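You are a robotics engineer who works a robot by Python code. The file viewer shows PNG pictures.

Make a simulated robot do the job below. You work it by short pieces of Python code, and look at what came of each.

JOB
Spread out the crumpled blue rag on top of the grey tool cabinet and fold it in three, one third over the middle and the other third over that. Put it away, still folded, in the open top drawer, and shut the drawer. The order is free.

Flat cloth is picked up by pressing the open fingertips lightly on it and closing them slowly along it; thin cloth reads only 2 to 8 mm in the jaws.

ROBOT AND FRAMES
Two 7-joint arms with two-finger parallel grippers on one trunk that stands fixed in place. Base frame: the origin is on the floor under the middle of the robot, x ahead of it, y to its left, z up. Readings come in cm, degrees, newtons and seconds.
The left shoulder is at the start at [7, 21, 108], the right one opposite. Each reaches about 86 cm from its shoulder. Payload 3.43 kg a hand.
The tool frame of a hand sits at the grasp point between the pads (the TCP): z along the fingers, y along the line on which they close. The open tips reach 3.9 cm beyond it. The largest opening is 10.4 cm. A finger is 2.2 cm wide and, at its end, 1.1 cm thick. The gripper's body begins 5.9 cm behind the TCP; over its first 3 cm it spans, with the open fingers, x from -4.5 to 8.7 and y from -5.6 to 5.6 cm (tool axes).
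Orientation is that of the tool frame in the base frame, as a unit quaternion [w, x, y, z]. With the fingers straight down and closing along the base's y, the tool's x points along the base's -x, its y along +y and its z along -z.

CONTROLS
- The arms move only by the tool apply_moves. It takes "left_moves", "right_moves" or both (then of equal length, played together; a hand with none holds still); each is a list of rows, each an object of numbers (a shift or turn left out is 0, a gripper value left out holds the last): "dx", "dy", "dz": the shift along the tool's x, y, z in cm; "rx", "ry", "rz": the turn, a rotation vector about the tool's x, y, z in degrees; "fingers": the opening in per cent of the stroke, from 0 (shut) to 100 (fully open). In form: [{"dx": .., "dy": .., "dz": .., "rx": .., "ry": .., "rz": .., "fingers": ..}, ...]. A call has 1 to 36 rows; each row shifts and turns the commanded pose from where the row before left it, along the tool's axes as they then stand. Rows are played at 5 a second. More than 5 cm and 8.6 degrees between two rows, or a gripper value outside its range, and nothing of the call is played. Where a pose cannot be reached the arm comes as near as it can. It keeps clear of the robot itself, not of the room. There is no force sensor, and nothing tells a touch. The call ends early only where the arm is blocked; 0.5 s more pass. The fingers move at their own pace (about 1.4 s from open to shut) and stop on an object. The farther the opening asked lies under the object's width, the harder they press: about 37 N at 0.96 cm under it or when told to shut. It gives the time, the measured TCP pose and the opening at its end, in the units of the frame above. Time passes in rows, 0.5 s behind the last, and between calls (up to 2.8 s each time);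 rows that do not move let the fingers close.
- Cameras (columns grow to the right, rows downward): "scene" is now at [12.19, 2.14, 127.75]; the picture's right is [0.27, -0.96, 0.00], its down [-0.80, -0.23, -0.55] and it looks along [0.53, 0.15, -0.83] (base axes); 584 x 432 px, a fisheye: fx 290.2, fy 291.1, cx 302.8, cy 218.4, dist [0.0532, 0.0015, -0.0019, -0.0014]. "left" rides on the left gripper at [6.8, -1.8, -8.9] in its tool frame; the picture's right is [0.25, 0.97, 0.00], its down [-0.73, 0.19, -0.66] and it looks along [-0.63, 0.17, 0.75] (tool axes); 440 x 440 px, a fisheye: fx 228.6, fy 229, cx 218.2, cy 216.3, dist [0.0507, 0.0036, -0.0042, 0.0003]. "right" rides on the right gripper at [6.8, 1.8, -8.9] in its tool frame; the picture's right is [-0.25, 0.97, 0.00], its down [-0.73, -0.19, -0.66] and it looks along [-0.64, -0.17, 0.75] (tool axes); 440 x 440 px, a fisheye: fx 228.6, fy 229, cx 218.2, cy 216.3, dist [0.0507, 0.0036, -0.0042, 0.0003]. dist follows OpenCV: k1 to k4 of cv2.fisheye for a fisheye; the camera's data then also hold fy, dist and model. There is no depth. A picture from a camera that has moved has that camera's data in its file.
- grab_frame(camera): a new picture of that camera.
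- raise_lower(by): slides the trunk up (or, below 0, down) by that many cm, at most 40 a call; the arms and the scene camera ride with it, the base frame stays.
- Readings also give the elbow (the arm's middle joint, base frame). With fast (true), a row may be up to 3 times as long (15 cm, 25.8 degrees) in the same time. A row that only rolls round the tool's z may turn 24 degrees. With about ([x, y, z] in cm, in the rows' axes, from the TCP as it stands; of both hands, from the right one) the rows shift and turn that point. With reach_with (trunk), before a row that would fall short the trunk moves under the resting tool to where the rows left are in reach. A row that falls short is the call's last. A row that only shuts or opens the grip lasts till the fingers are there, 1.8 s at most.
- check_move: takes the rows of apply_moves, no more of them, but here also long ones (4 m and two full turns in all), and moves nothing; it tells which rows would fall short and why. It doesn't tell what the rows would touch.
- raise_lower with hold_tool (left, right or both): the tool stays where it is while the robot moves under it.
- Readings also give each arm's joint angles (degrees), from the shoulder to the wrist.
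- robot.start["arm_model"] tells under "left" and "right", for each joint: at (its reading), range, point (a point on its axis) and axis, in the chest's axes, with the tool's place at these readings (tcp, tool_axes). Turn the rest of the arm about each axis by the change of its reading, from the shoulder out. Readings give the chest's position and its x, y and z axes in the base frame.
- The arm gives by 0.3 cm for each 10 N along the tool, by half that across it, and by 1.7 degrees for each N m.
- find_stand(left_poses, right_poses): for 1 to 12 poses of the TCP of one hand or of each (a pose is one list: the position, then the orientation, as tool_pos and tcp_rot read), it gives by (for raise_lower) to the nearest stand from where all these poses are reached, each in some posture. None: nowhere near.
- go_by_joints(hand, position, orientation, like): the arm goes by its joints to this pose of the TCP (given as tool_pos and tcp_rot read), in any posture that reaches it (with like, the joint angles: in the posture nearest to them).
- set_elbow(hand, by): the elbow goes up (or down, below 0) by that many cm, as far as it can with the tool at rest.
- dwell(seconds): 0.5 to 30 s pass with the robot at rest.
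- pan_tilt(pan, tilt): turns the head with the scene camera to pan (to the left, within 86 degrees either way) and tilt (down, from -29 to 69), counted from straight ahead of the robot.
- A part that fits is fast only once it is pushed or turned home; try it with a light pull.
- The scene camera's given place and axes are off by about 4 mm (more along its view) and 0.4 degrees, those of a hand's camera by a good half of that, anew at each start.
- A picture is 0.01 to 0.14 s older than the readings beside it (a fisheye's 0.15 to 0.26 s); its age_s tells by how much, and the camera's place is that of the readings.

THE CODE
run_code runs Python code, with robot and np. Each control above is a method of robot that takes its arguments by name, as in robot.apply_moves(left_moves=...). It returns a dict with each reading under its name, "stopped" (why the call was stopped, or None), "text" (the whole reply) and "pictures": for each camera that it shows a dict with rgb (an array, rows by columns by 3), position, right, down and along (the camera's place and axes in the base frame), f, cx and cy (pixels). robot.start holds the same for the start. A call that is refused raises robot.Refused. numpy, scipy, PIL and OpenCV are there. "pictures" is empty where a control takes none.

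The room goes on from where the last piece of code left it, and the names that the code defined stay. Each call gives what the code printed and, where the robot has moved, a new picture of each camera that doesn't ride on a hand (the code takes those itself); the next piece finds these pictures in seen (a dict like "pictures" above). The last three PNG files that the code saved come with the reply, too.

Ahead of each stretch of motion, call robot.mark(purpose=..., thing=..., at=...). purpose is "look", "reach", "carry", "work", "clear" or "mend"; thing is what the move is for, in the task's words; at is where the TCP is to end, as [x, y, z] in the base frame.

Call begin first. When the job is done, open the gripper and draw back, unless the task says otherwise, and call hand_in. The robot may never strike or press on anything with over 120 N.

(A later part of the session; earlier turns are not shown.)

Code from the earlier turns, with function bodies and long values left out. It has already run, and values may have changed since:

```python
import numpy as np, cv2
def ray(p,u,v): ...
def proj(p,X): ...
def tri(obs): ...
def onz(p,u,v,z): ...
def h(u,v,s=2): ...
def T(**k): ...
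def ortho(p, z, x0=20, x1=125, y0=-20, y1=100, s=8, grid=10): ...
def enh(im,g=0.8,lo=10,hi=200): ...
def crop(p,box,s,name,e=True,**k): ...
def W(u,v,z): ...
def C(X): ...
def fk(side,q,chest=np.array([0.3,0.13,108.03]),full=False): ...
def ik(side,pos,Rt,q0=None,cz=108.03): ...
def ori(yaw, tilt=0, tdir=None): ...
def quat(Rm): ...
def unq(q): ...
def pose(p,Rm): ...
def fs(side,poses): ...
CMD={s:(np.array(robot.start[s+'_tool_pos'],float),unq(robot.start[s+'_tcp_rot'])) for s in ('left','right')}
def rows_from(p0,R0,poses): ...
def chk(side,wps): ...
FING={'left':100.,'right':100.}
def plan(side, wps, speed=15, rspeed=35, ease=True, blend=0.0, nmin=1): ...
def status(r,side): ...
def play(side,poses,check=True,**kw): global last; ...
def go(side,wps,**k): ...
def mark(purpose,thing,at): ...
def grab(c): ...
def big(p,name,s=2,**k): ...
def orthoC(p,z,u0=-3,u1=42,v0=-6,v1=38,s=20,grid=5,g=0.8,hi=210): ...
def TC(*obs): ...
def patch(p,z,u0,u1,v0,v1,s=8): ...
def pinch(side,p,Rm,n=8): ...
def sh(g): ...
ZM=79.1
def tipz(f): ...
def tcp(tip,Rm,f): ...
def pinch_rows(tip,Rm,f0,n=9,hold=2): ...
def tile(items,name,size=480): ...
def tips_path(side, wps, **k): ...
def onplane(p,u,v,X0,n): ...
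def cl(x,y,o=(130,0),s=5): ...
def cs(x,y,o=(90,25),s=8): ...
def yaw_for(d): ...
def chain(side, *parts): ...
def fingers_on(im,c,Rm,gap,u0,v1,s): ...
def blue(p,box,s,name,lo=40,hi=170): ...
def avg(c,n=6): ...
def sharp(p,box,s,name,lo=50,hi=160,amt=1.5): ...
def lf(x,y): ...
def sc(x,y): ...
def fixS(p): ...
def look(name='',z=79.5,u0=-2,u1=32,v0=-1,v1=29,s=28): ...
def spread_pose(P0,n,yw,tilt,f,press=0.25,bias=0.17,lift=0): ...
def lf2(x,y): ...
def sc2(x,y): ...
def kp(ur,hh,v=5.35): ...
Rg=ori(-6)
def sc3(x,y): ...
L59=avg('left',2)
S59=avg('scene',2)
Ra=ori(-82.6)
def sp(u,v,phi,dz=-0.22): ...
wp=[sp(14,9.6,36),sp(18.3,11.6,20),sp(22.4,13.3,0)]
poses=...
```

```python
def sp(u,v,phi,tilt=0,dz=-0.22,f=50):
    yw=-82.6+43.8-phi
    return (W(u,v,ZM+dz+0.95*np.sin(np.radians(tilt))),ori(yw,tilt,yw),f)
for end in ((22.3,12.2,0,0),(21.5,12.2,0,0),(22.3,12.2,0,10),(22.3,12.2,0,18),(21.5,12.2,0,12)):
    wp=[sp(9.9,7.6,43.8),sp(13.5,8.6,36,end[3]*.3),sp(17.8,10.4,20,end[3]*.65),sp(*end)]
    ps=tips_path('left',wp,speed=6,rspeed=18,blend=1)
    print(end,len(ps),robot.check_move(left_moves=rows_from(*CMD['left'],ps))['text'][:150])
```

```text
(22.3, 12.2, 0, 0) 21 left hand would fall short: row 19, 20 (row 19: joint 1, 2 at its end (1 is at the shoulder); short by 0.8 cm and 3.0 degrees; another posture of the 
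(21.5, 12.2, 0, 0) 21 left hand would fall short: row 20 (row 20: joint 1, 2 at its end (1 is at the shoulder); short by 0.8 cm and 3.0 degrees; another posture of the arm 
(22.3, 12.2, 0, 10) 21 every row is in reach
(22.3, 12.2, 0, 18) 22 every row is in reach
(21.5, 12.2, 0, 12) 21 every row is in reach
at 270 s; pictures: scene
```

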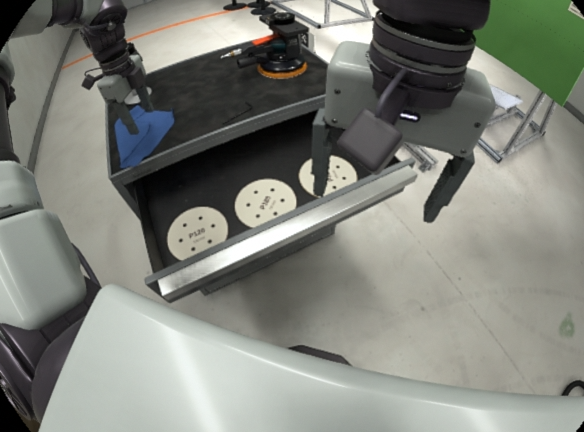

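```python
wp=[sp(13.7,8.5,36,10),sp(18,10.4,20,10),sp(22.6,12.2,0,10)]
mark('mend','blue rag',tcp(*wp[-1]))
poses=chain('left',lambda:tips_path('left',[sp(10.15,7.4,43.8,10,dz=1.5),sp(10.15,7.4,43.8,10)],speed=6,blend=0.7),lambda:tips_path('left',wp,speed=5,rspeed=18,blend=1))
if play('left',poses):
    L61=avg('left',2); S61=avg('scene',2); big(L61,'a.png',hi=170); crop(S61,(105,65,235,175),7,'b.png',lo=0,hi=150,g=0.9)
    orthoC(L61,79.4,u0=0,u1=30,v0=-1,v1=28,s=32,hi=170,g=1,grid=2).save('c.png')
```

```text
t=274.6 left pos [61.29 46.38 82.26] cab [22.13 12.07 82.26] err [-0.01 -0.09  0.21] aerr 0.6 gap 5.16 q [-61.5, 140.9, 27.4, 60.1, -47.3, 42.1, 79.6] chest z 103.05 stopped None
at 275 s; pictures: scene, a.png, b.png, c.png
```

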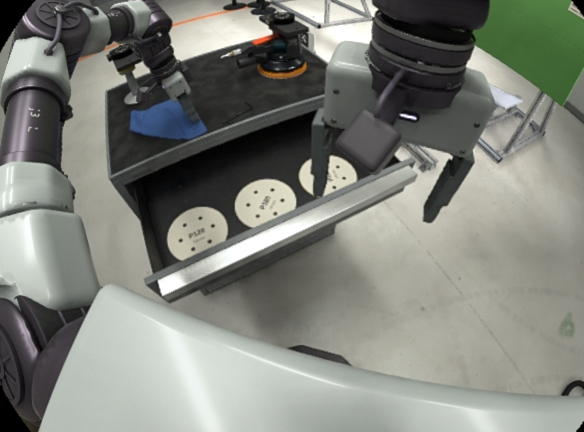

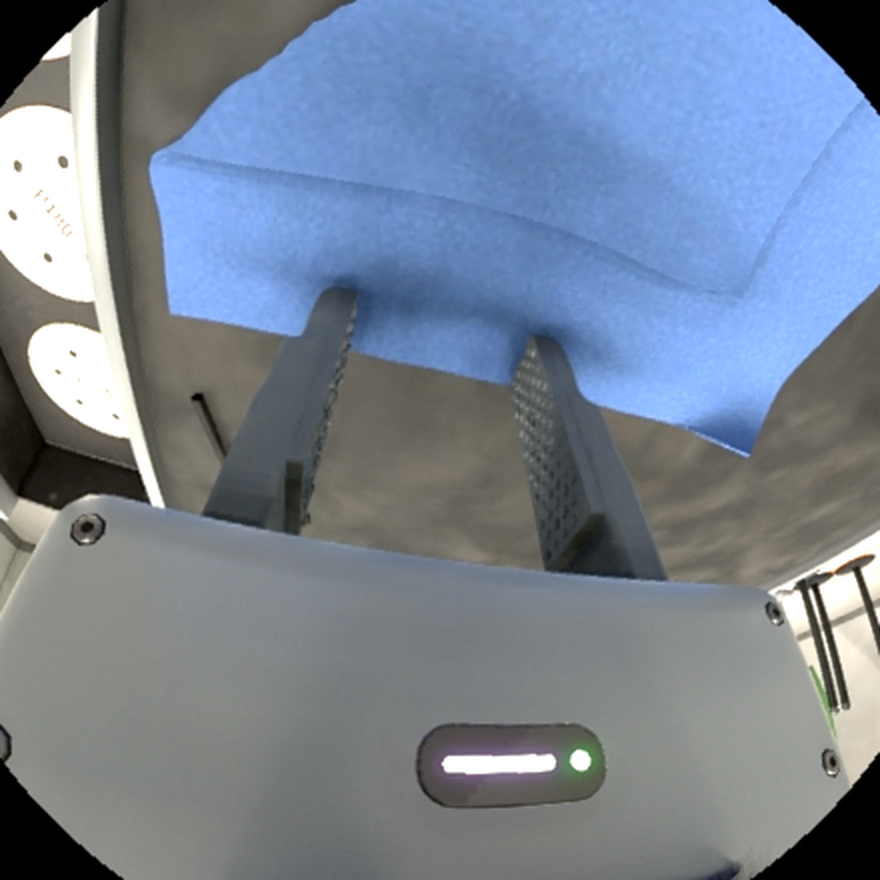

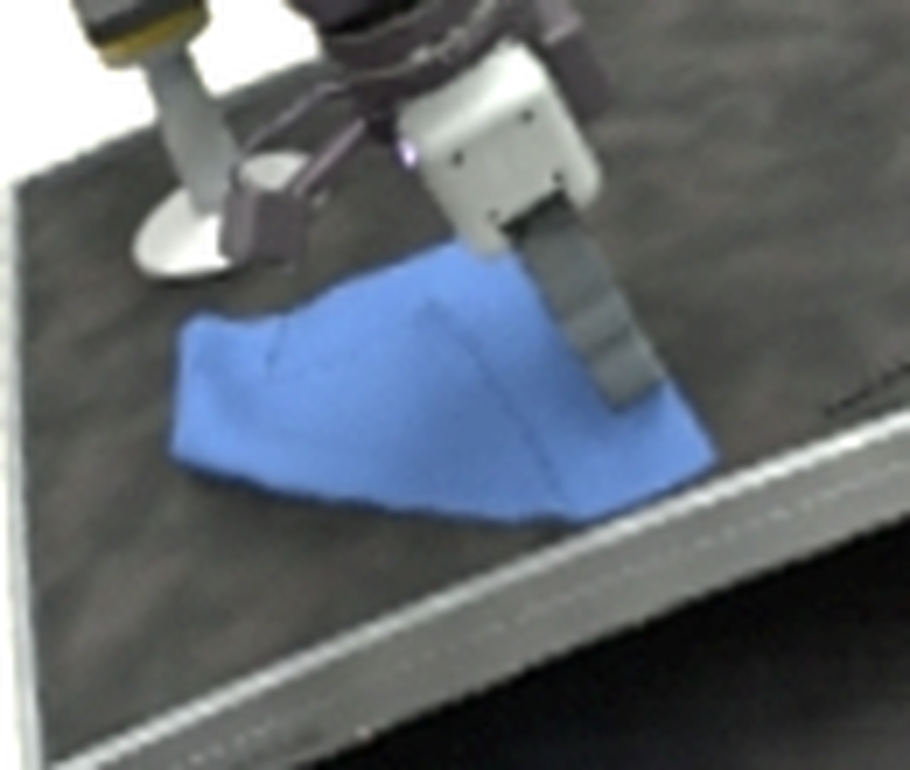

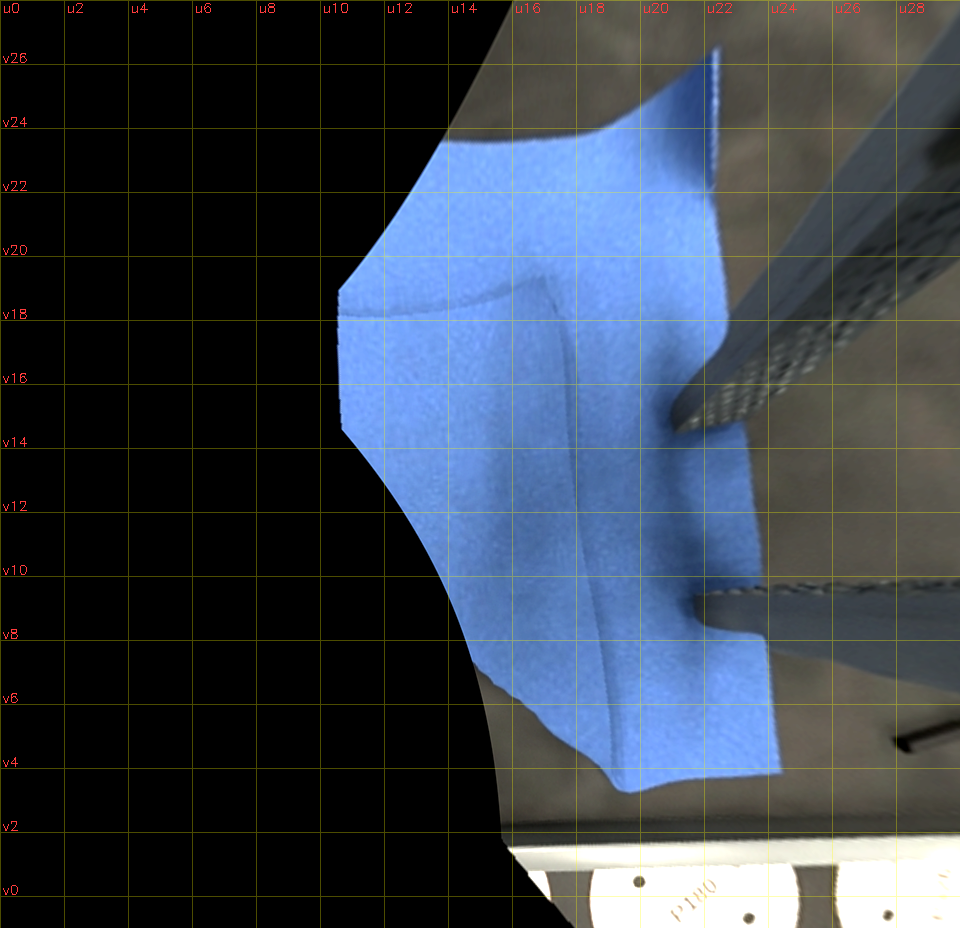

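```python
poses=chain('left',lambda:tips_path('left',[sp(23.2,12.2,7,12)],speed=4,rspeed=15),
   lambda:tips_path('left',[sp(22.5,12,7,12,dz=3),(W(15,14,ZM+10),ori(-3,8,20),80)],speed=11,rspeed=35,blend=2))
if play('left',poses): L62,S62=look()
```

```text
t=278.0 left pos [57.17 52.66 92.82] cab [14.76 13.5  92.82] err [-0.06 -0.    0.19] aerr 0.4 gap 8.26 q [-48.4, 140.5, 23.8, 58.1, -66.1, 40.9, 99.7] chest z 103.04 stopped None
at 278 s; pictures: scene, a.png, b.png, c.png
```

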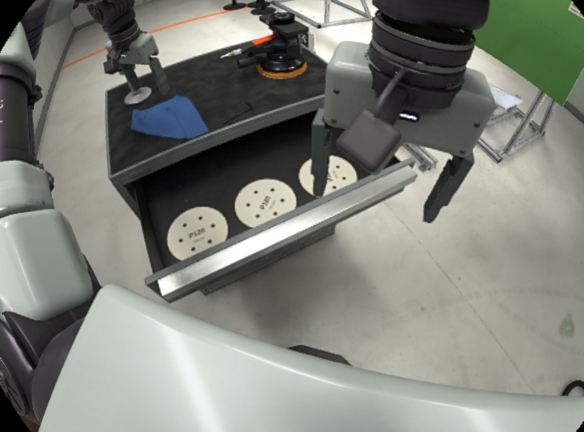

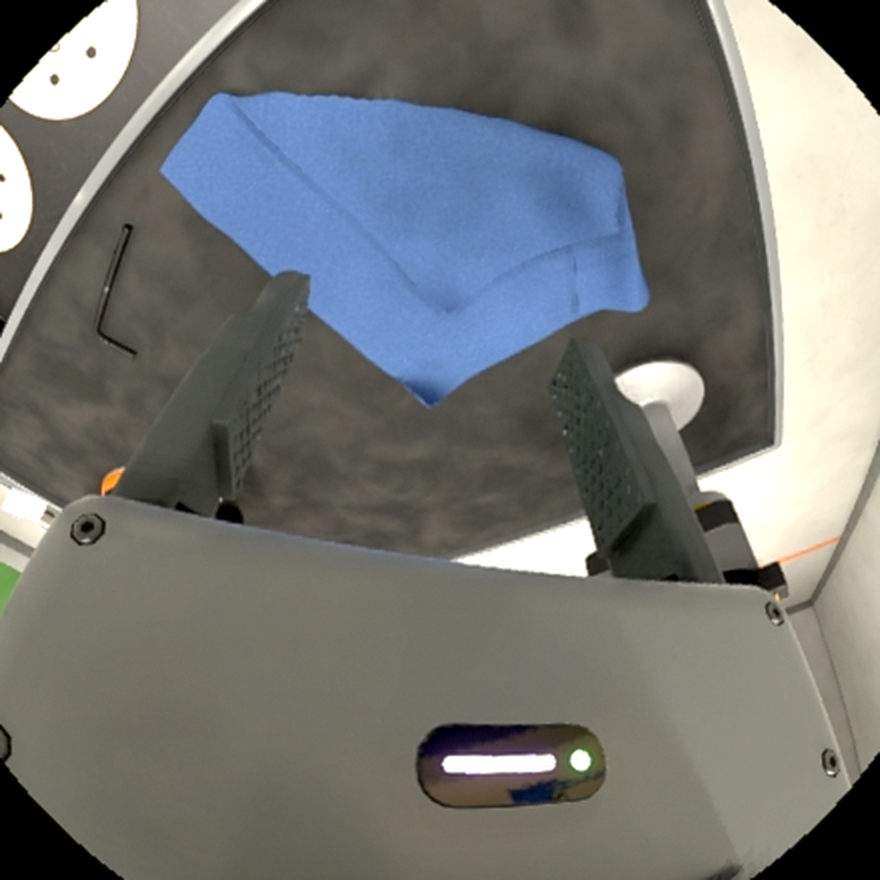

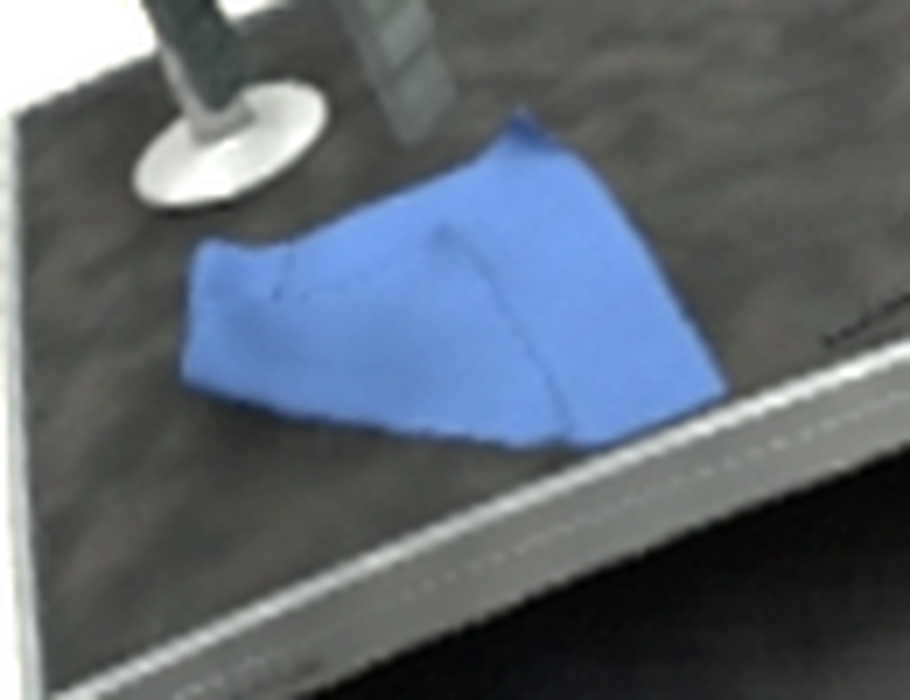

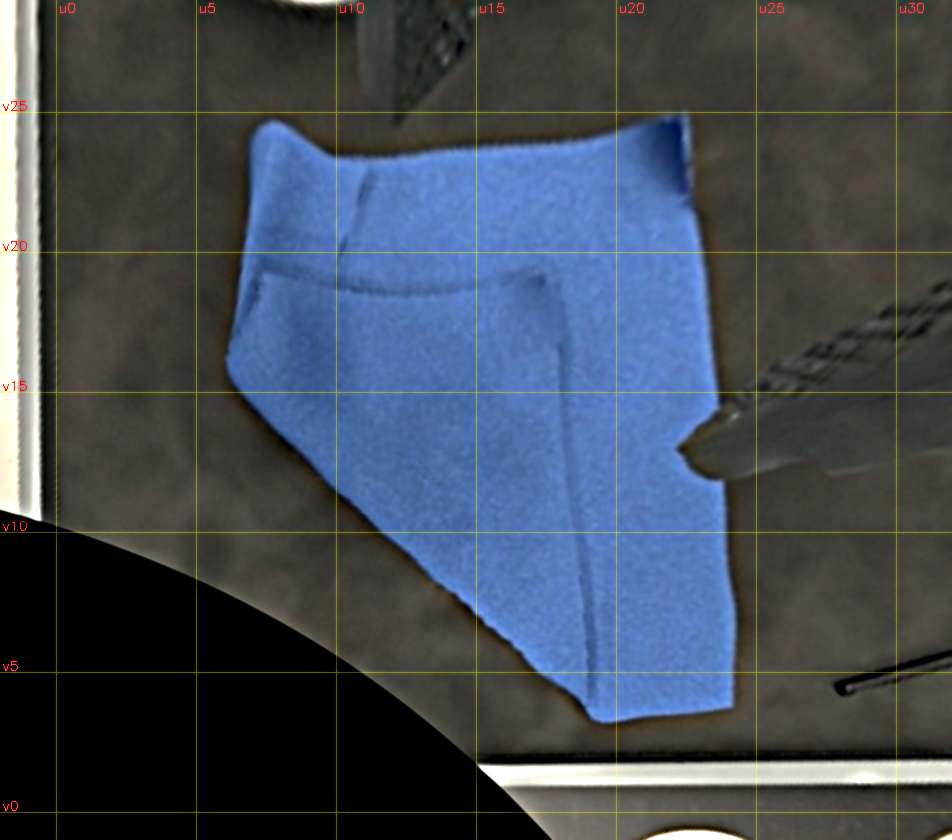

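```python
sharp(L62,(190,120,260,190),14,'a_flip.png',lo=90,hi=180,amt=2.0)
sharp(S62,(150,92,190,124),24,'b.png',lo=80,hi=180,amt=1.5)
sharp(L62,(265,70,335,165),10,'c_flip.png',lo=70,hi=180,amt=2.0)
```

```text
at 278 s; pictures: a_flip.png, b.png, c_flip.png
```

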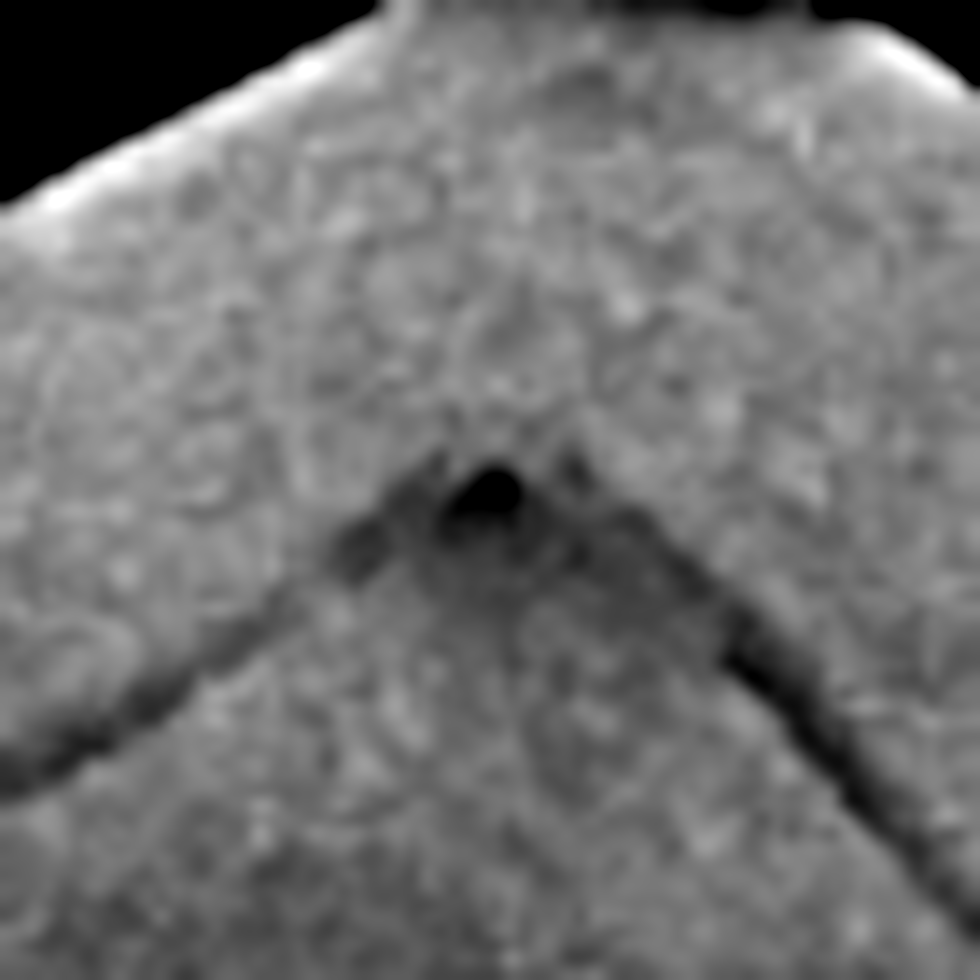

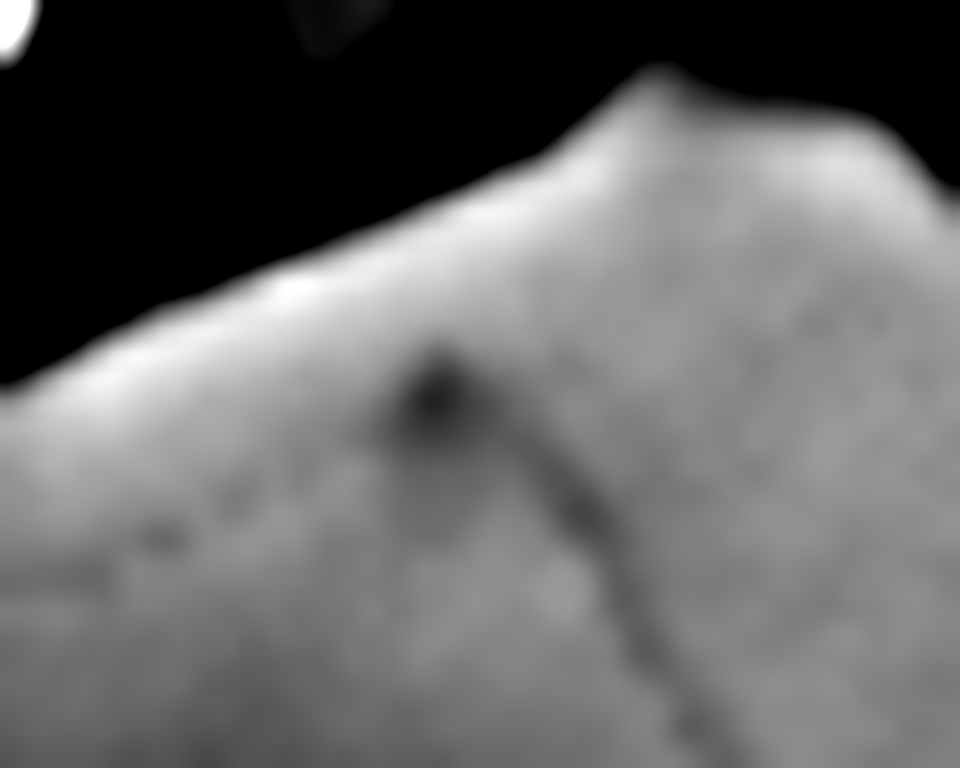

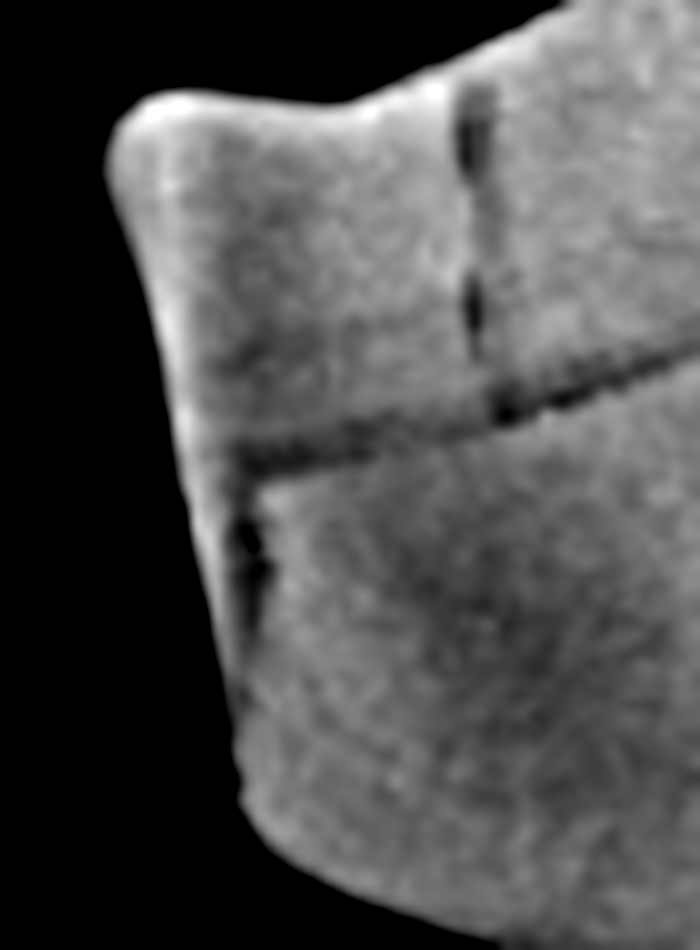

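```python
Sf=fixS(S62)
print('K4',TC((L62,190+(980-500)/14-.5,120+(980-462)/14-.5),(Sf,150+442/24-.5,92+350/24-.5)))
print('K3 check',TC((L62,*h(160,170)),(Sf,*cs(728,388,(105,75),7))))
print('K1 loop',TC((L62,265+(700-150)/10-.5,70+(950-95)/10-.5),(Sf,*cs(203,240,(105,75),7))))
for yw,tl,td in ((-89.5,0,0),(-89.5,22,90.5),(-89.5,30,90.5),(-89.5,15,40),(20,20,20),(-10,25,-10)):
    Rq=ori(yw,tl,td)
    ps=tips_path('left',[(W(17.5,19,ZM+3),Rq,20),(W(17.5,19,ZM+.3),Rq,20)],speed=10,rspeed=38)
    print(yw,tl,td,robot.check_move(left_moves=rows_from(*CMD['left'],ps))['text'][:150])
```

```text
K4 (array([17.12, 18.58, 80.52]), [0.0, 0.0])
K3 check (array([24.48,  3.76, 79.02]), [0.07, 0.07])
K1 loop (array([ 7.88, 23.1 , 81.31]), [0.14, 0.14])
-89.5 0 0 left hand would fall short: row 7, 8, 9, 10, 11, 12 (row 7: joint 2 at its end (1 is at the shoulder); short by 0.8 cm and 7.0 degrees; another postur
-89.5 22 90.5 left hand would fall short: row 5, 6, 7, 8, 9, 10, 11, 12, 13, 14 (row 5: joint 2 at its end (1 is at the shoulder); short by 0.7 cm and 6.0 degrees; 
-89.5 30 90.5 left hand would fall short: row 5, 6, 7, 8, 9, 10, 11, 12, 13, 14 (row 5: joint 2, 5 at its end (1 is at the shoulder); short by 0.5 cm and 4.0 degree
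-89.5 15 40 every row is in reach
20 20 20 every row is in reach
-10 25 -10 every row is in reach
at 278 s; pictures: scene
```

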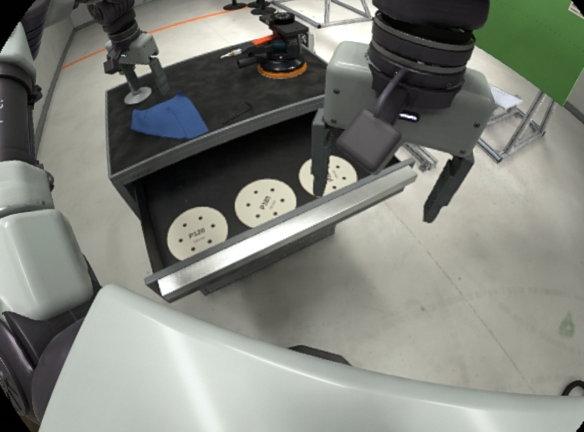

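```python
Rg=ori(-80,17,42); c=(16.6,17.95)
mark('reach','blue rag',tcp(W(*c,ZM+0.3),Rg,0))
if play('left',tips_path('left',[(W(*c,ZM+3.5),Rg,30)],speed=10,rspeed=38)):
    L63=avg('left',3); big(L63,'a.png',hi=170); sharp(L63,(150,90,290,200),7,'b.png',lo=60,hi=190,amt=2)
    im=fingers_on(orthoC(L63,80.4,u0=10,u1=24,v0=12,v1=25,s=68,hi=170,g=1,grid=1),c,Rg,3.1,10,25,68); im.save('c.png')
```

```text
t=281.4 left pos [60.96 53.86 85.3 ] cab [16.54 17.06 85.3 ] err [-0.09 -0.05  0.1 ] aerr 0.5 gap 3.08 q [-53.1, 144.4, 9.4, 66.7, -37.9, 31.1, 43.9] chest z 103.04 stopped None
at 281 s; pictures: scene, a.png, b.png, c.png
```

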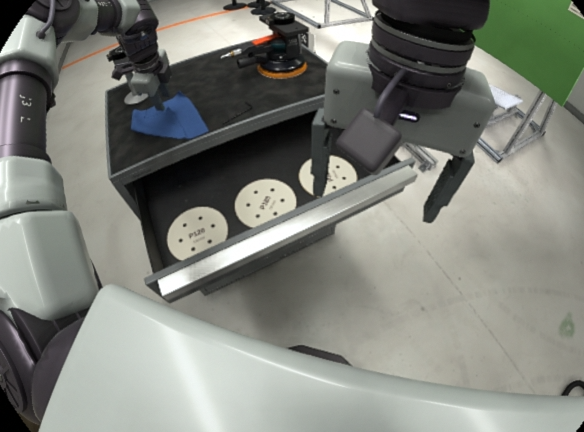

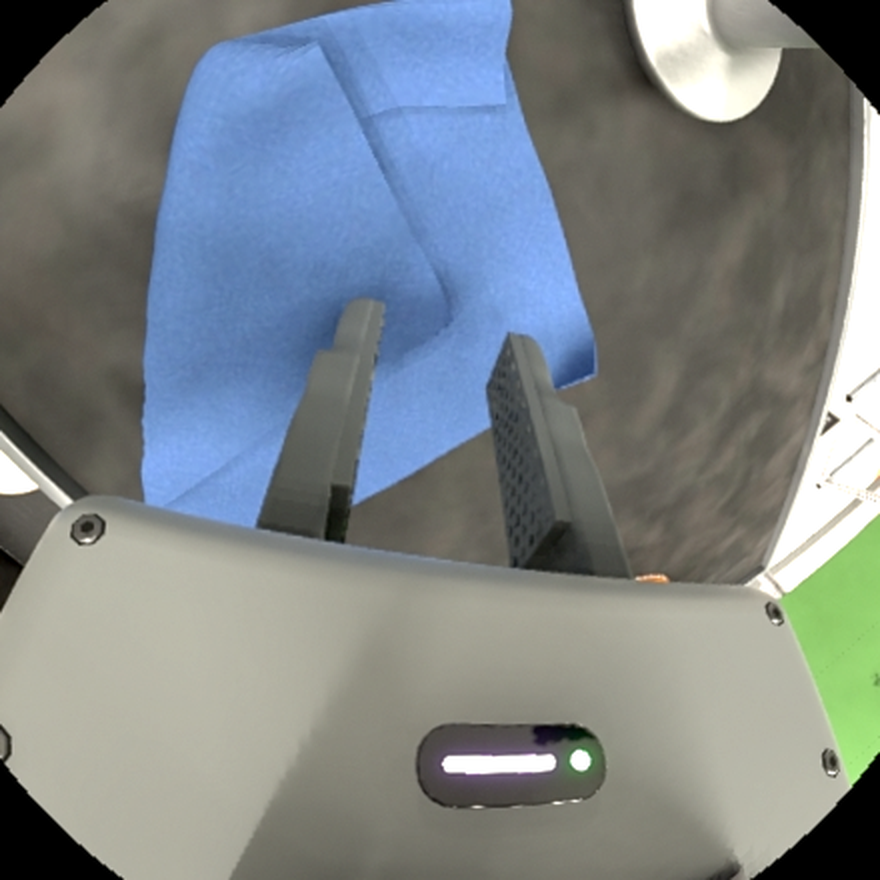

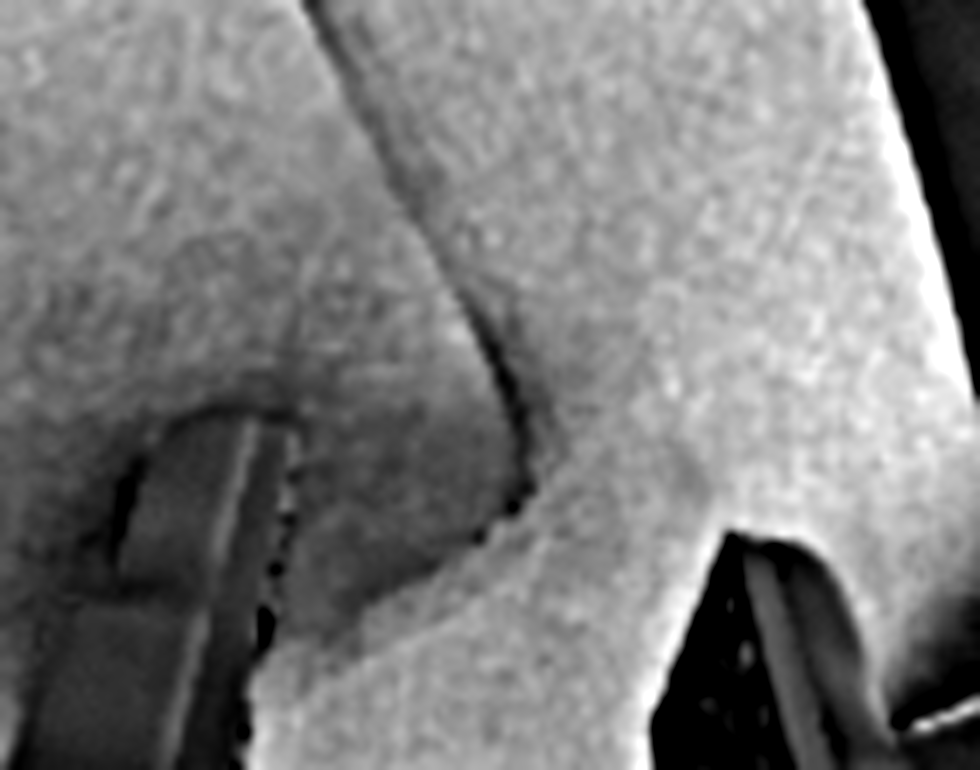

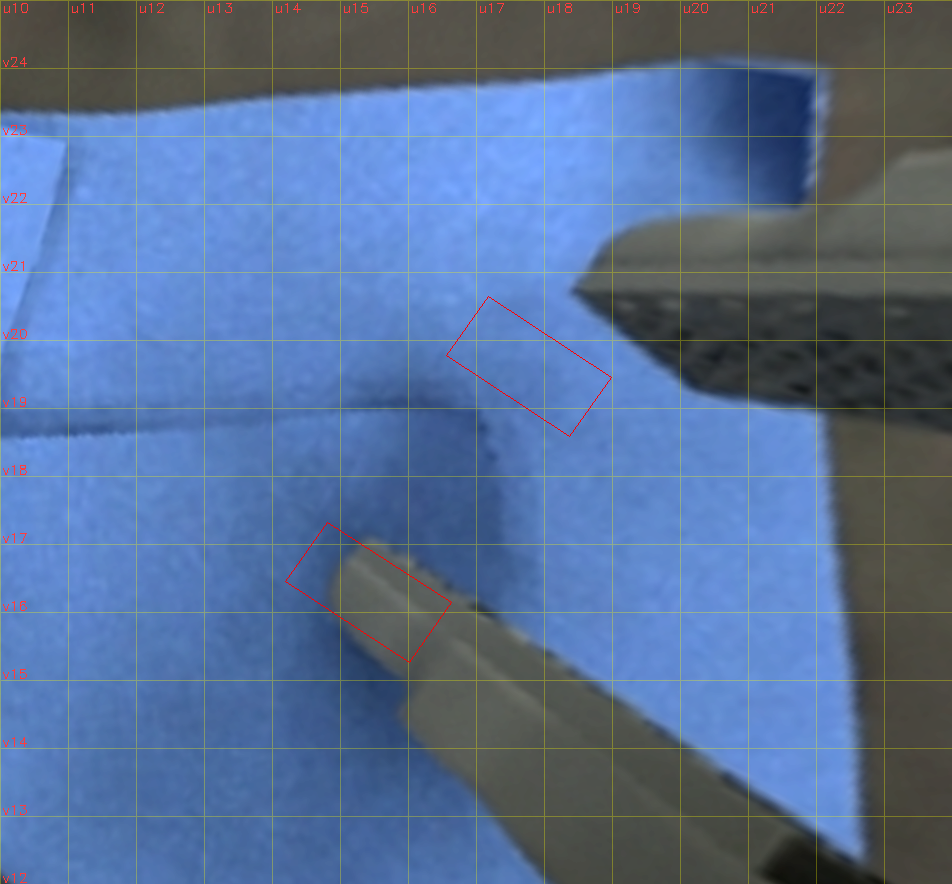

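```python
L,S=look()
print(CMD['left'], FING)
import inspect
```

```text
(array([61.05091901, 53.91249404, 85.19589022]), array([[-0.19085566,  0.95727002,  0.21727452],
       [ 0.96931407,  0.1488531 ,  0.19563486],
       [ 0.1549334 ,  0.24794527, -0.95630476]])) {'left': 30.0, 'right': 100.0}
at 281 s; pictures: a.png, b.png, c.png
```

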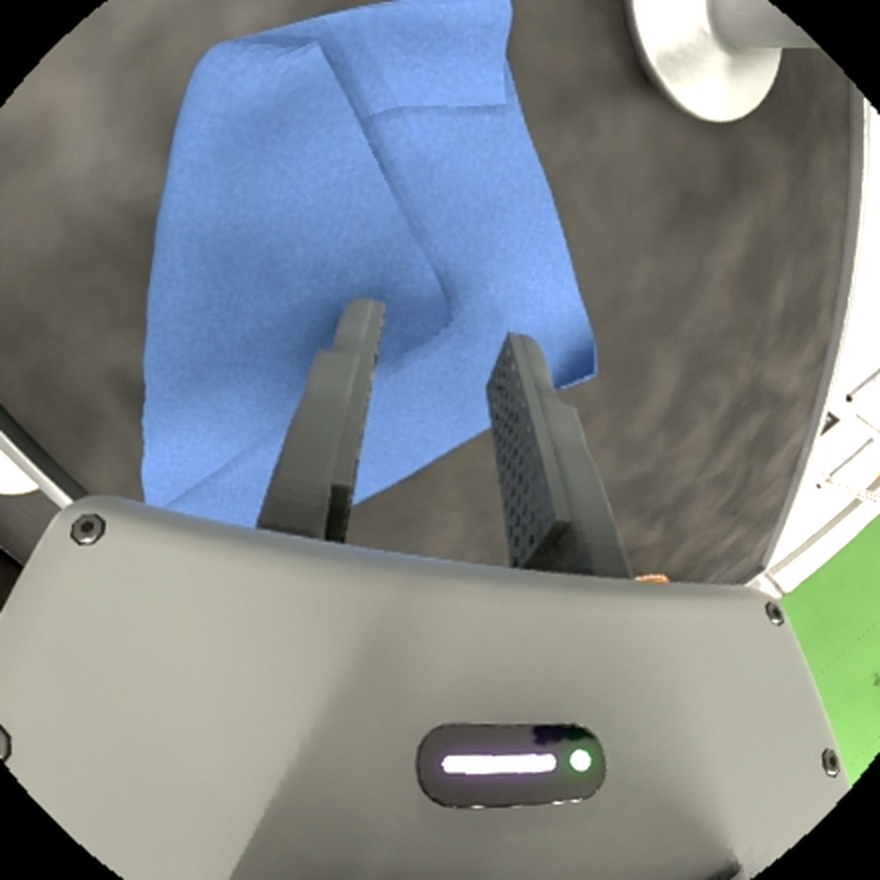

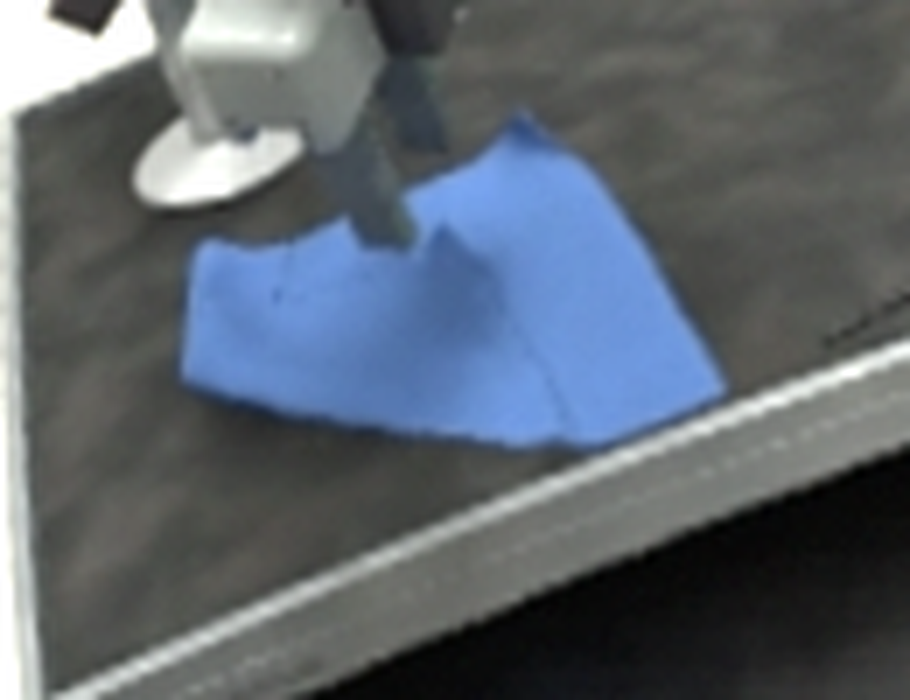

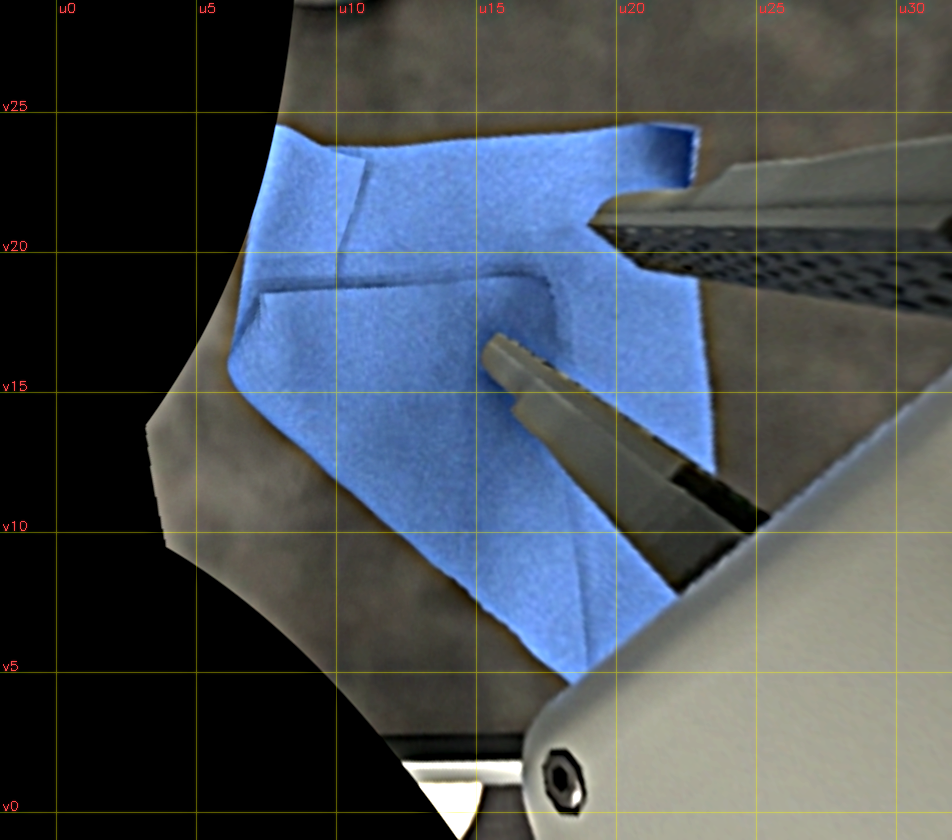

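```python
Rg=ori(-80,17,42); c=(16.6,17.95)
print(C(CMD['left'][0]+Rg[:,2]*tipz(30)))
ps=chain('left',lambda:tips_path('left',[(W(*c,ZM+0.55),Rg,30)],speed=8))
n=6
for i in range(n):
    f=30*(1-(i+1)/n); z=ZM+0.55-0.2*(i+1)/n
    ps.append((tcp(W(*c,z),Rg,f),Rg,f))
ps.append(ps[-1])
r=play('left',ps)
L,S=look()
```

```text
[16.6  17.95 82.6 ]
t=283.6 left pos [61.19 53.74 81.81] cab [16.79 17.14 81.81] err [ 0.03 -0.27  0.25] aerr 0.5 gap 0.12 q [-57.1, 143.4, 10.7, 66.5, -35.7, 28.3, 45.1] chest z 103.05 stopped None
at 284 s; pictures: scene, a.png, b.png, c.png
```

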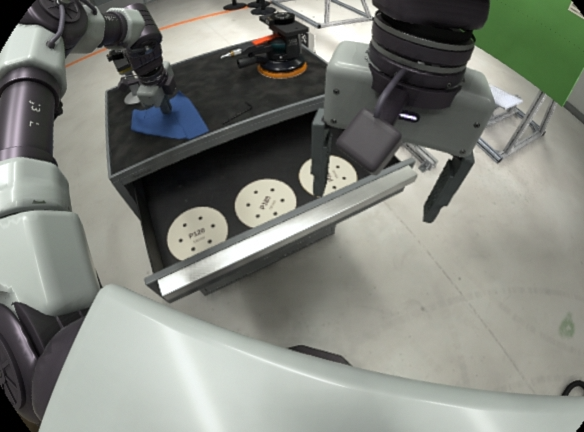

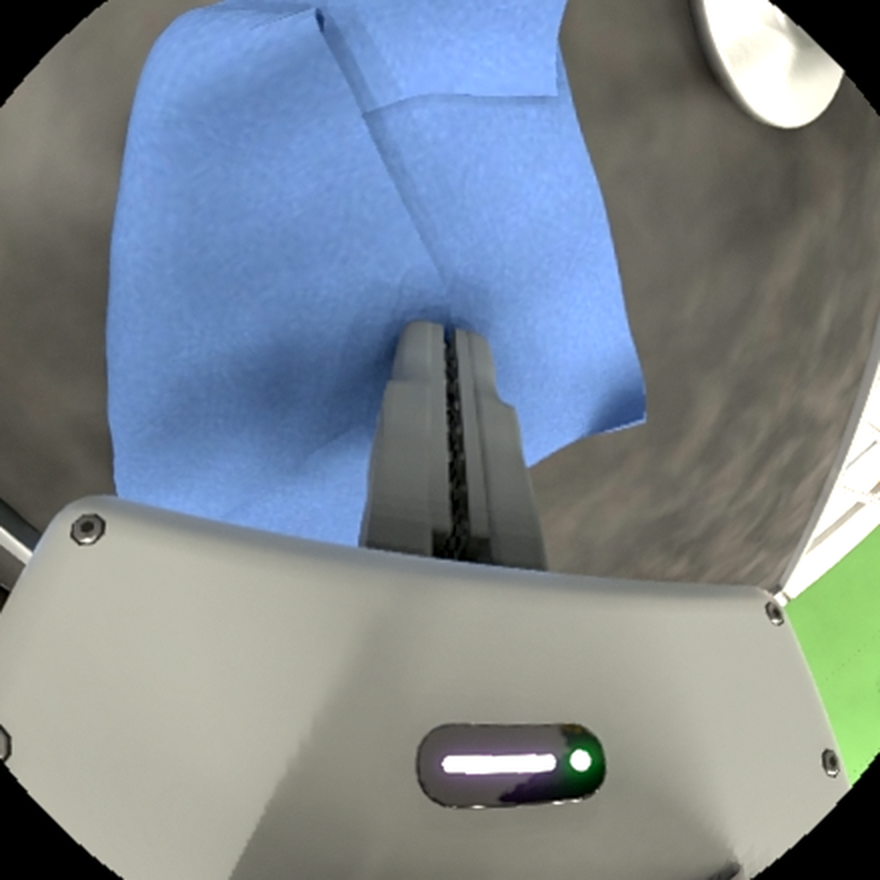

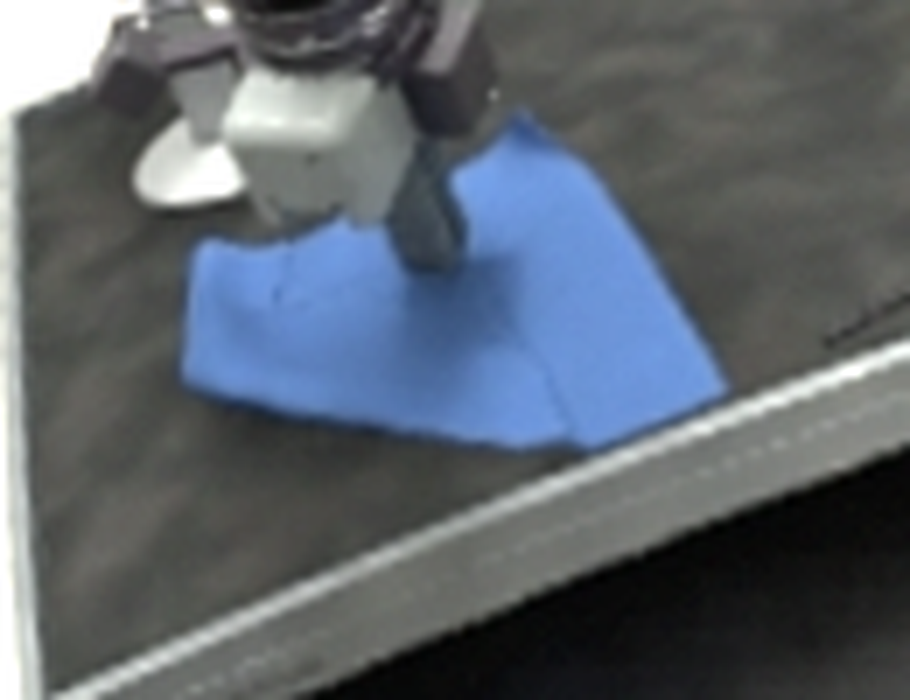

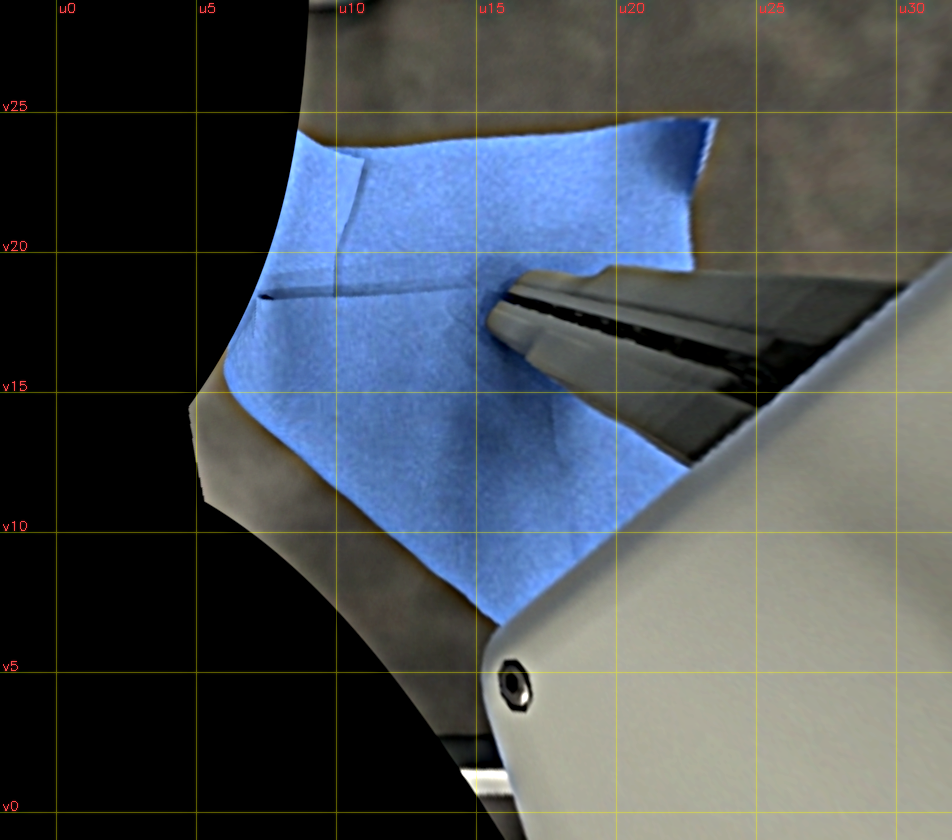

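```python
crop(L,(190,140,260,200),12,'z0.png',lo=0,hi=170,g=1)
mark('work','blue rag: turn the folded-over corner back',tcp(W(4.3,3.3,ZM+0.6),ori(-80,0,42),0))
A=np.array(c); B=np.array([4.3,3.3])
def arcpt(s,hh=5.5):
    th=np.pi*s
    p=A+(B-A)*(1-np.cos(th))/2
    return W(*p,ZM+0.4+hh*np.sin(th))
wps=[(arcpt(s),ori(-80,17*(1-s),42),0) for s in (0.08,0.16,0.24)]
r=play('left',tips_path('left',wps,speed=9))
L,S=look()
```

```text
t=285.1 left pos [58.61 53.79 85.47] cab [14.95 15.32 85.47] err [-0.08 -0.13  0.05] aerr 0.8 gap 0.12 q [-50.2, 142.8, 8.2, 69.4, -39.4, 33.9, 42.4] chest z 103.04 stopped None
at 285 s; pictures: scene, a.png, b.png, c.png
```

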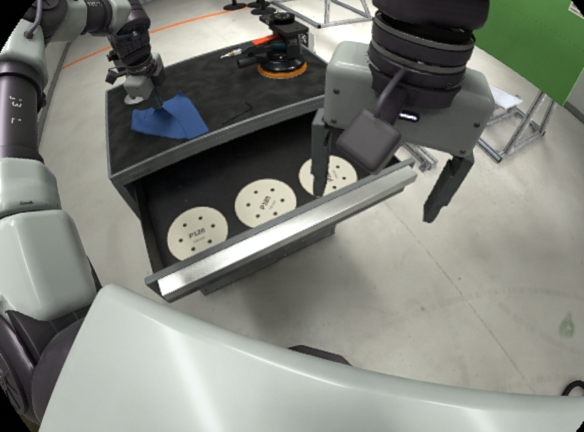

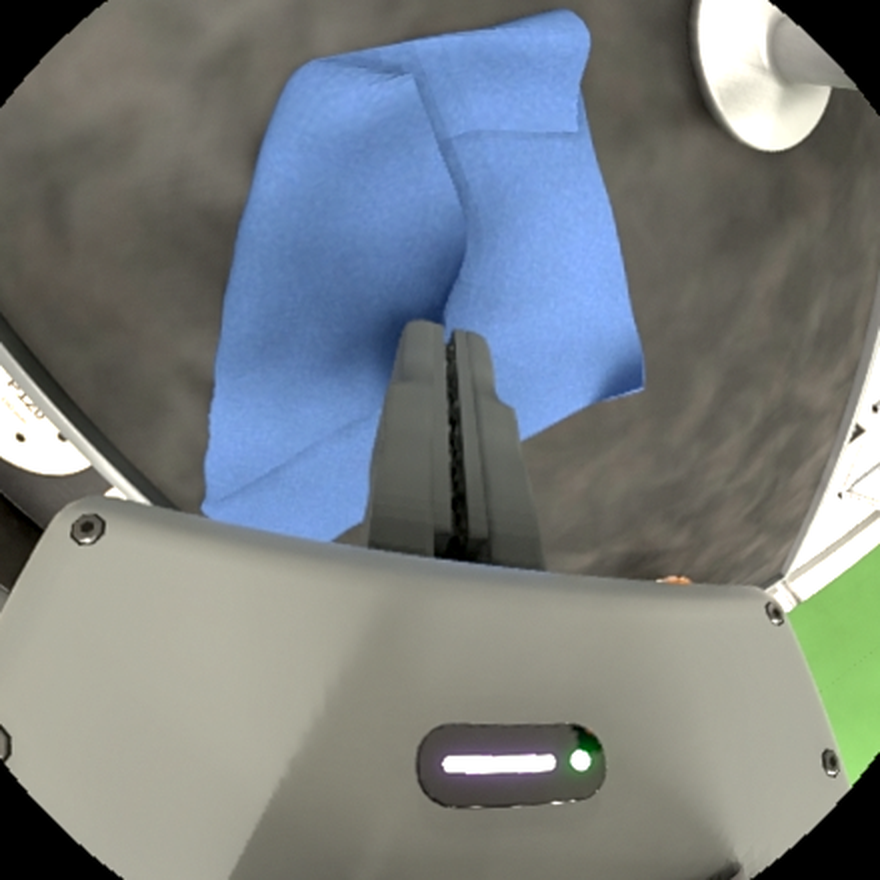

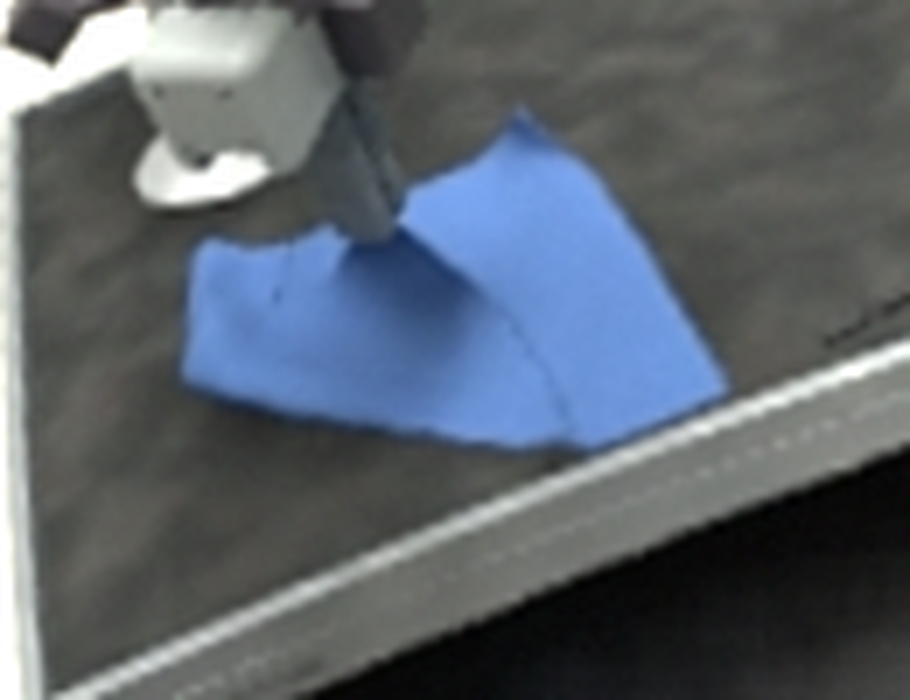

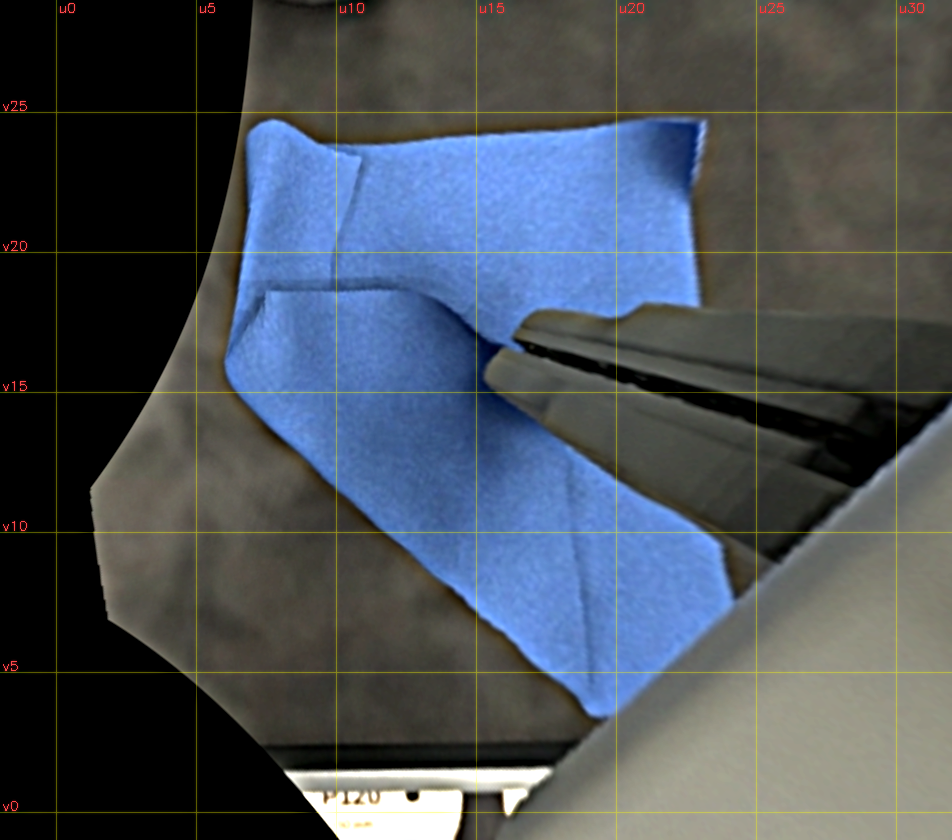

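```python
wps=[(arcpt(s),ori(-80,17*max(0,1-s/0.8),42),0) for s in (0.32,0.4,0.5,0.6,0.7,0.78)]
r=play('left',tips_path('left',wps,speed=10))
L,S=look()
```

```text
t=287.9 left pos [44.51 53.14 85.11] cab [ 5.58  4.77 85.11] err [-0.23 -0.04 -0.1 ] aerr 0.8 gap 0.12 q [-30.7, 132.6, -1.4, 92.0, -47.3, 33.5, 37.7] chest z 103.04 stopped None
at 288 s; pictures: scene, a.png, b.png, c.png
```

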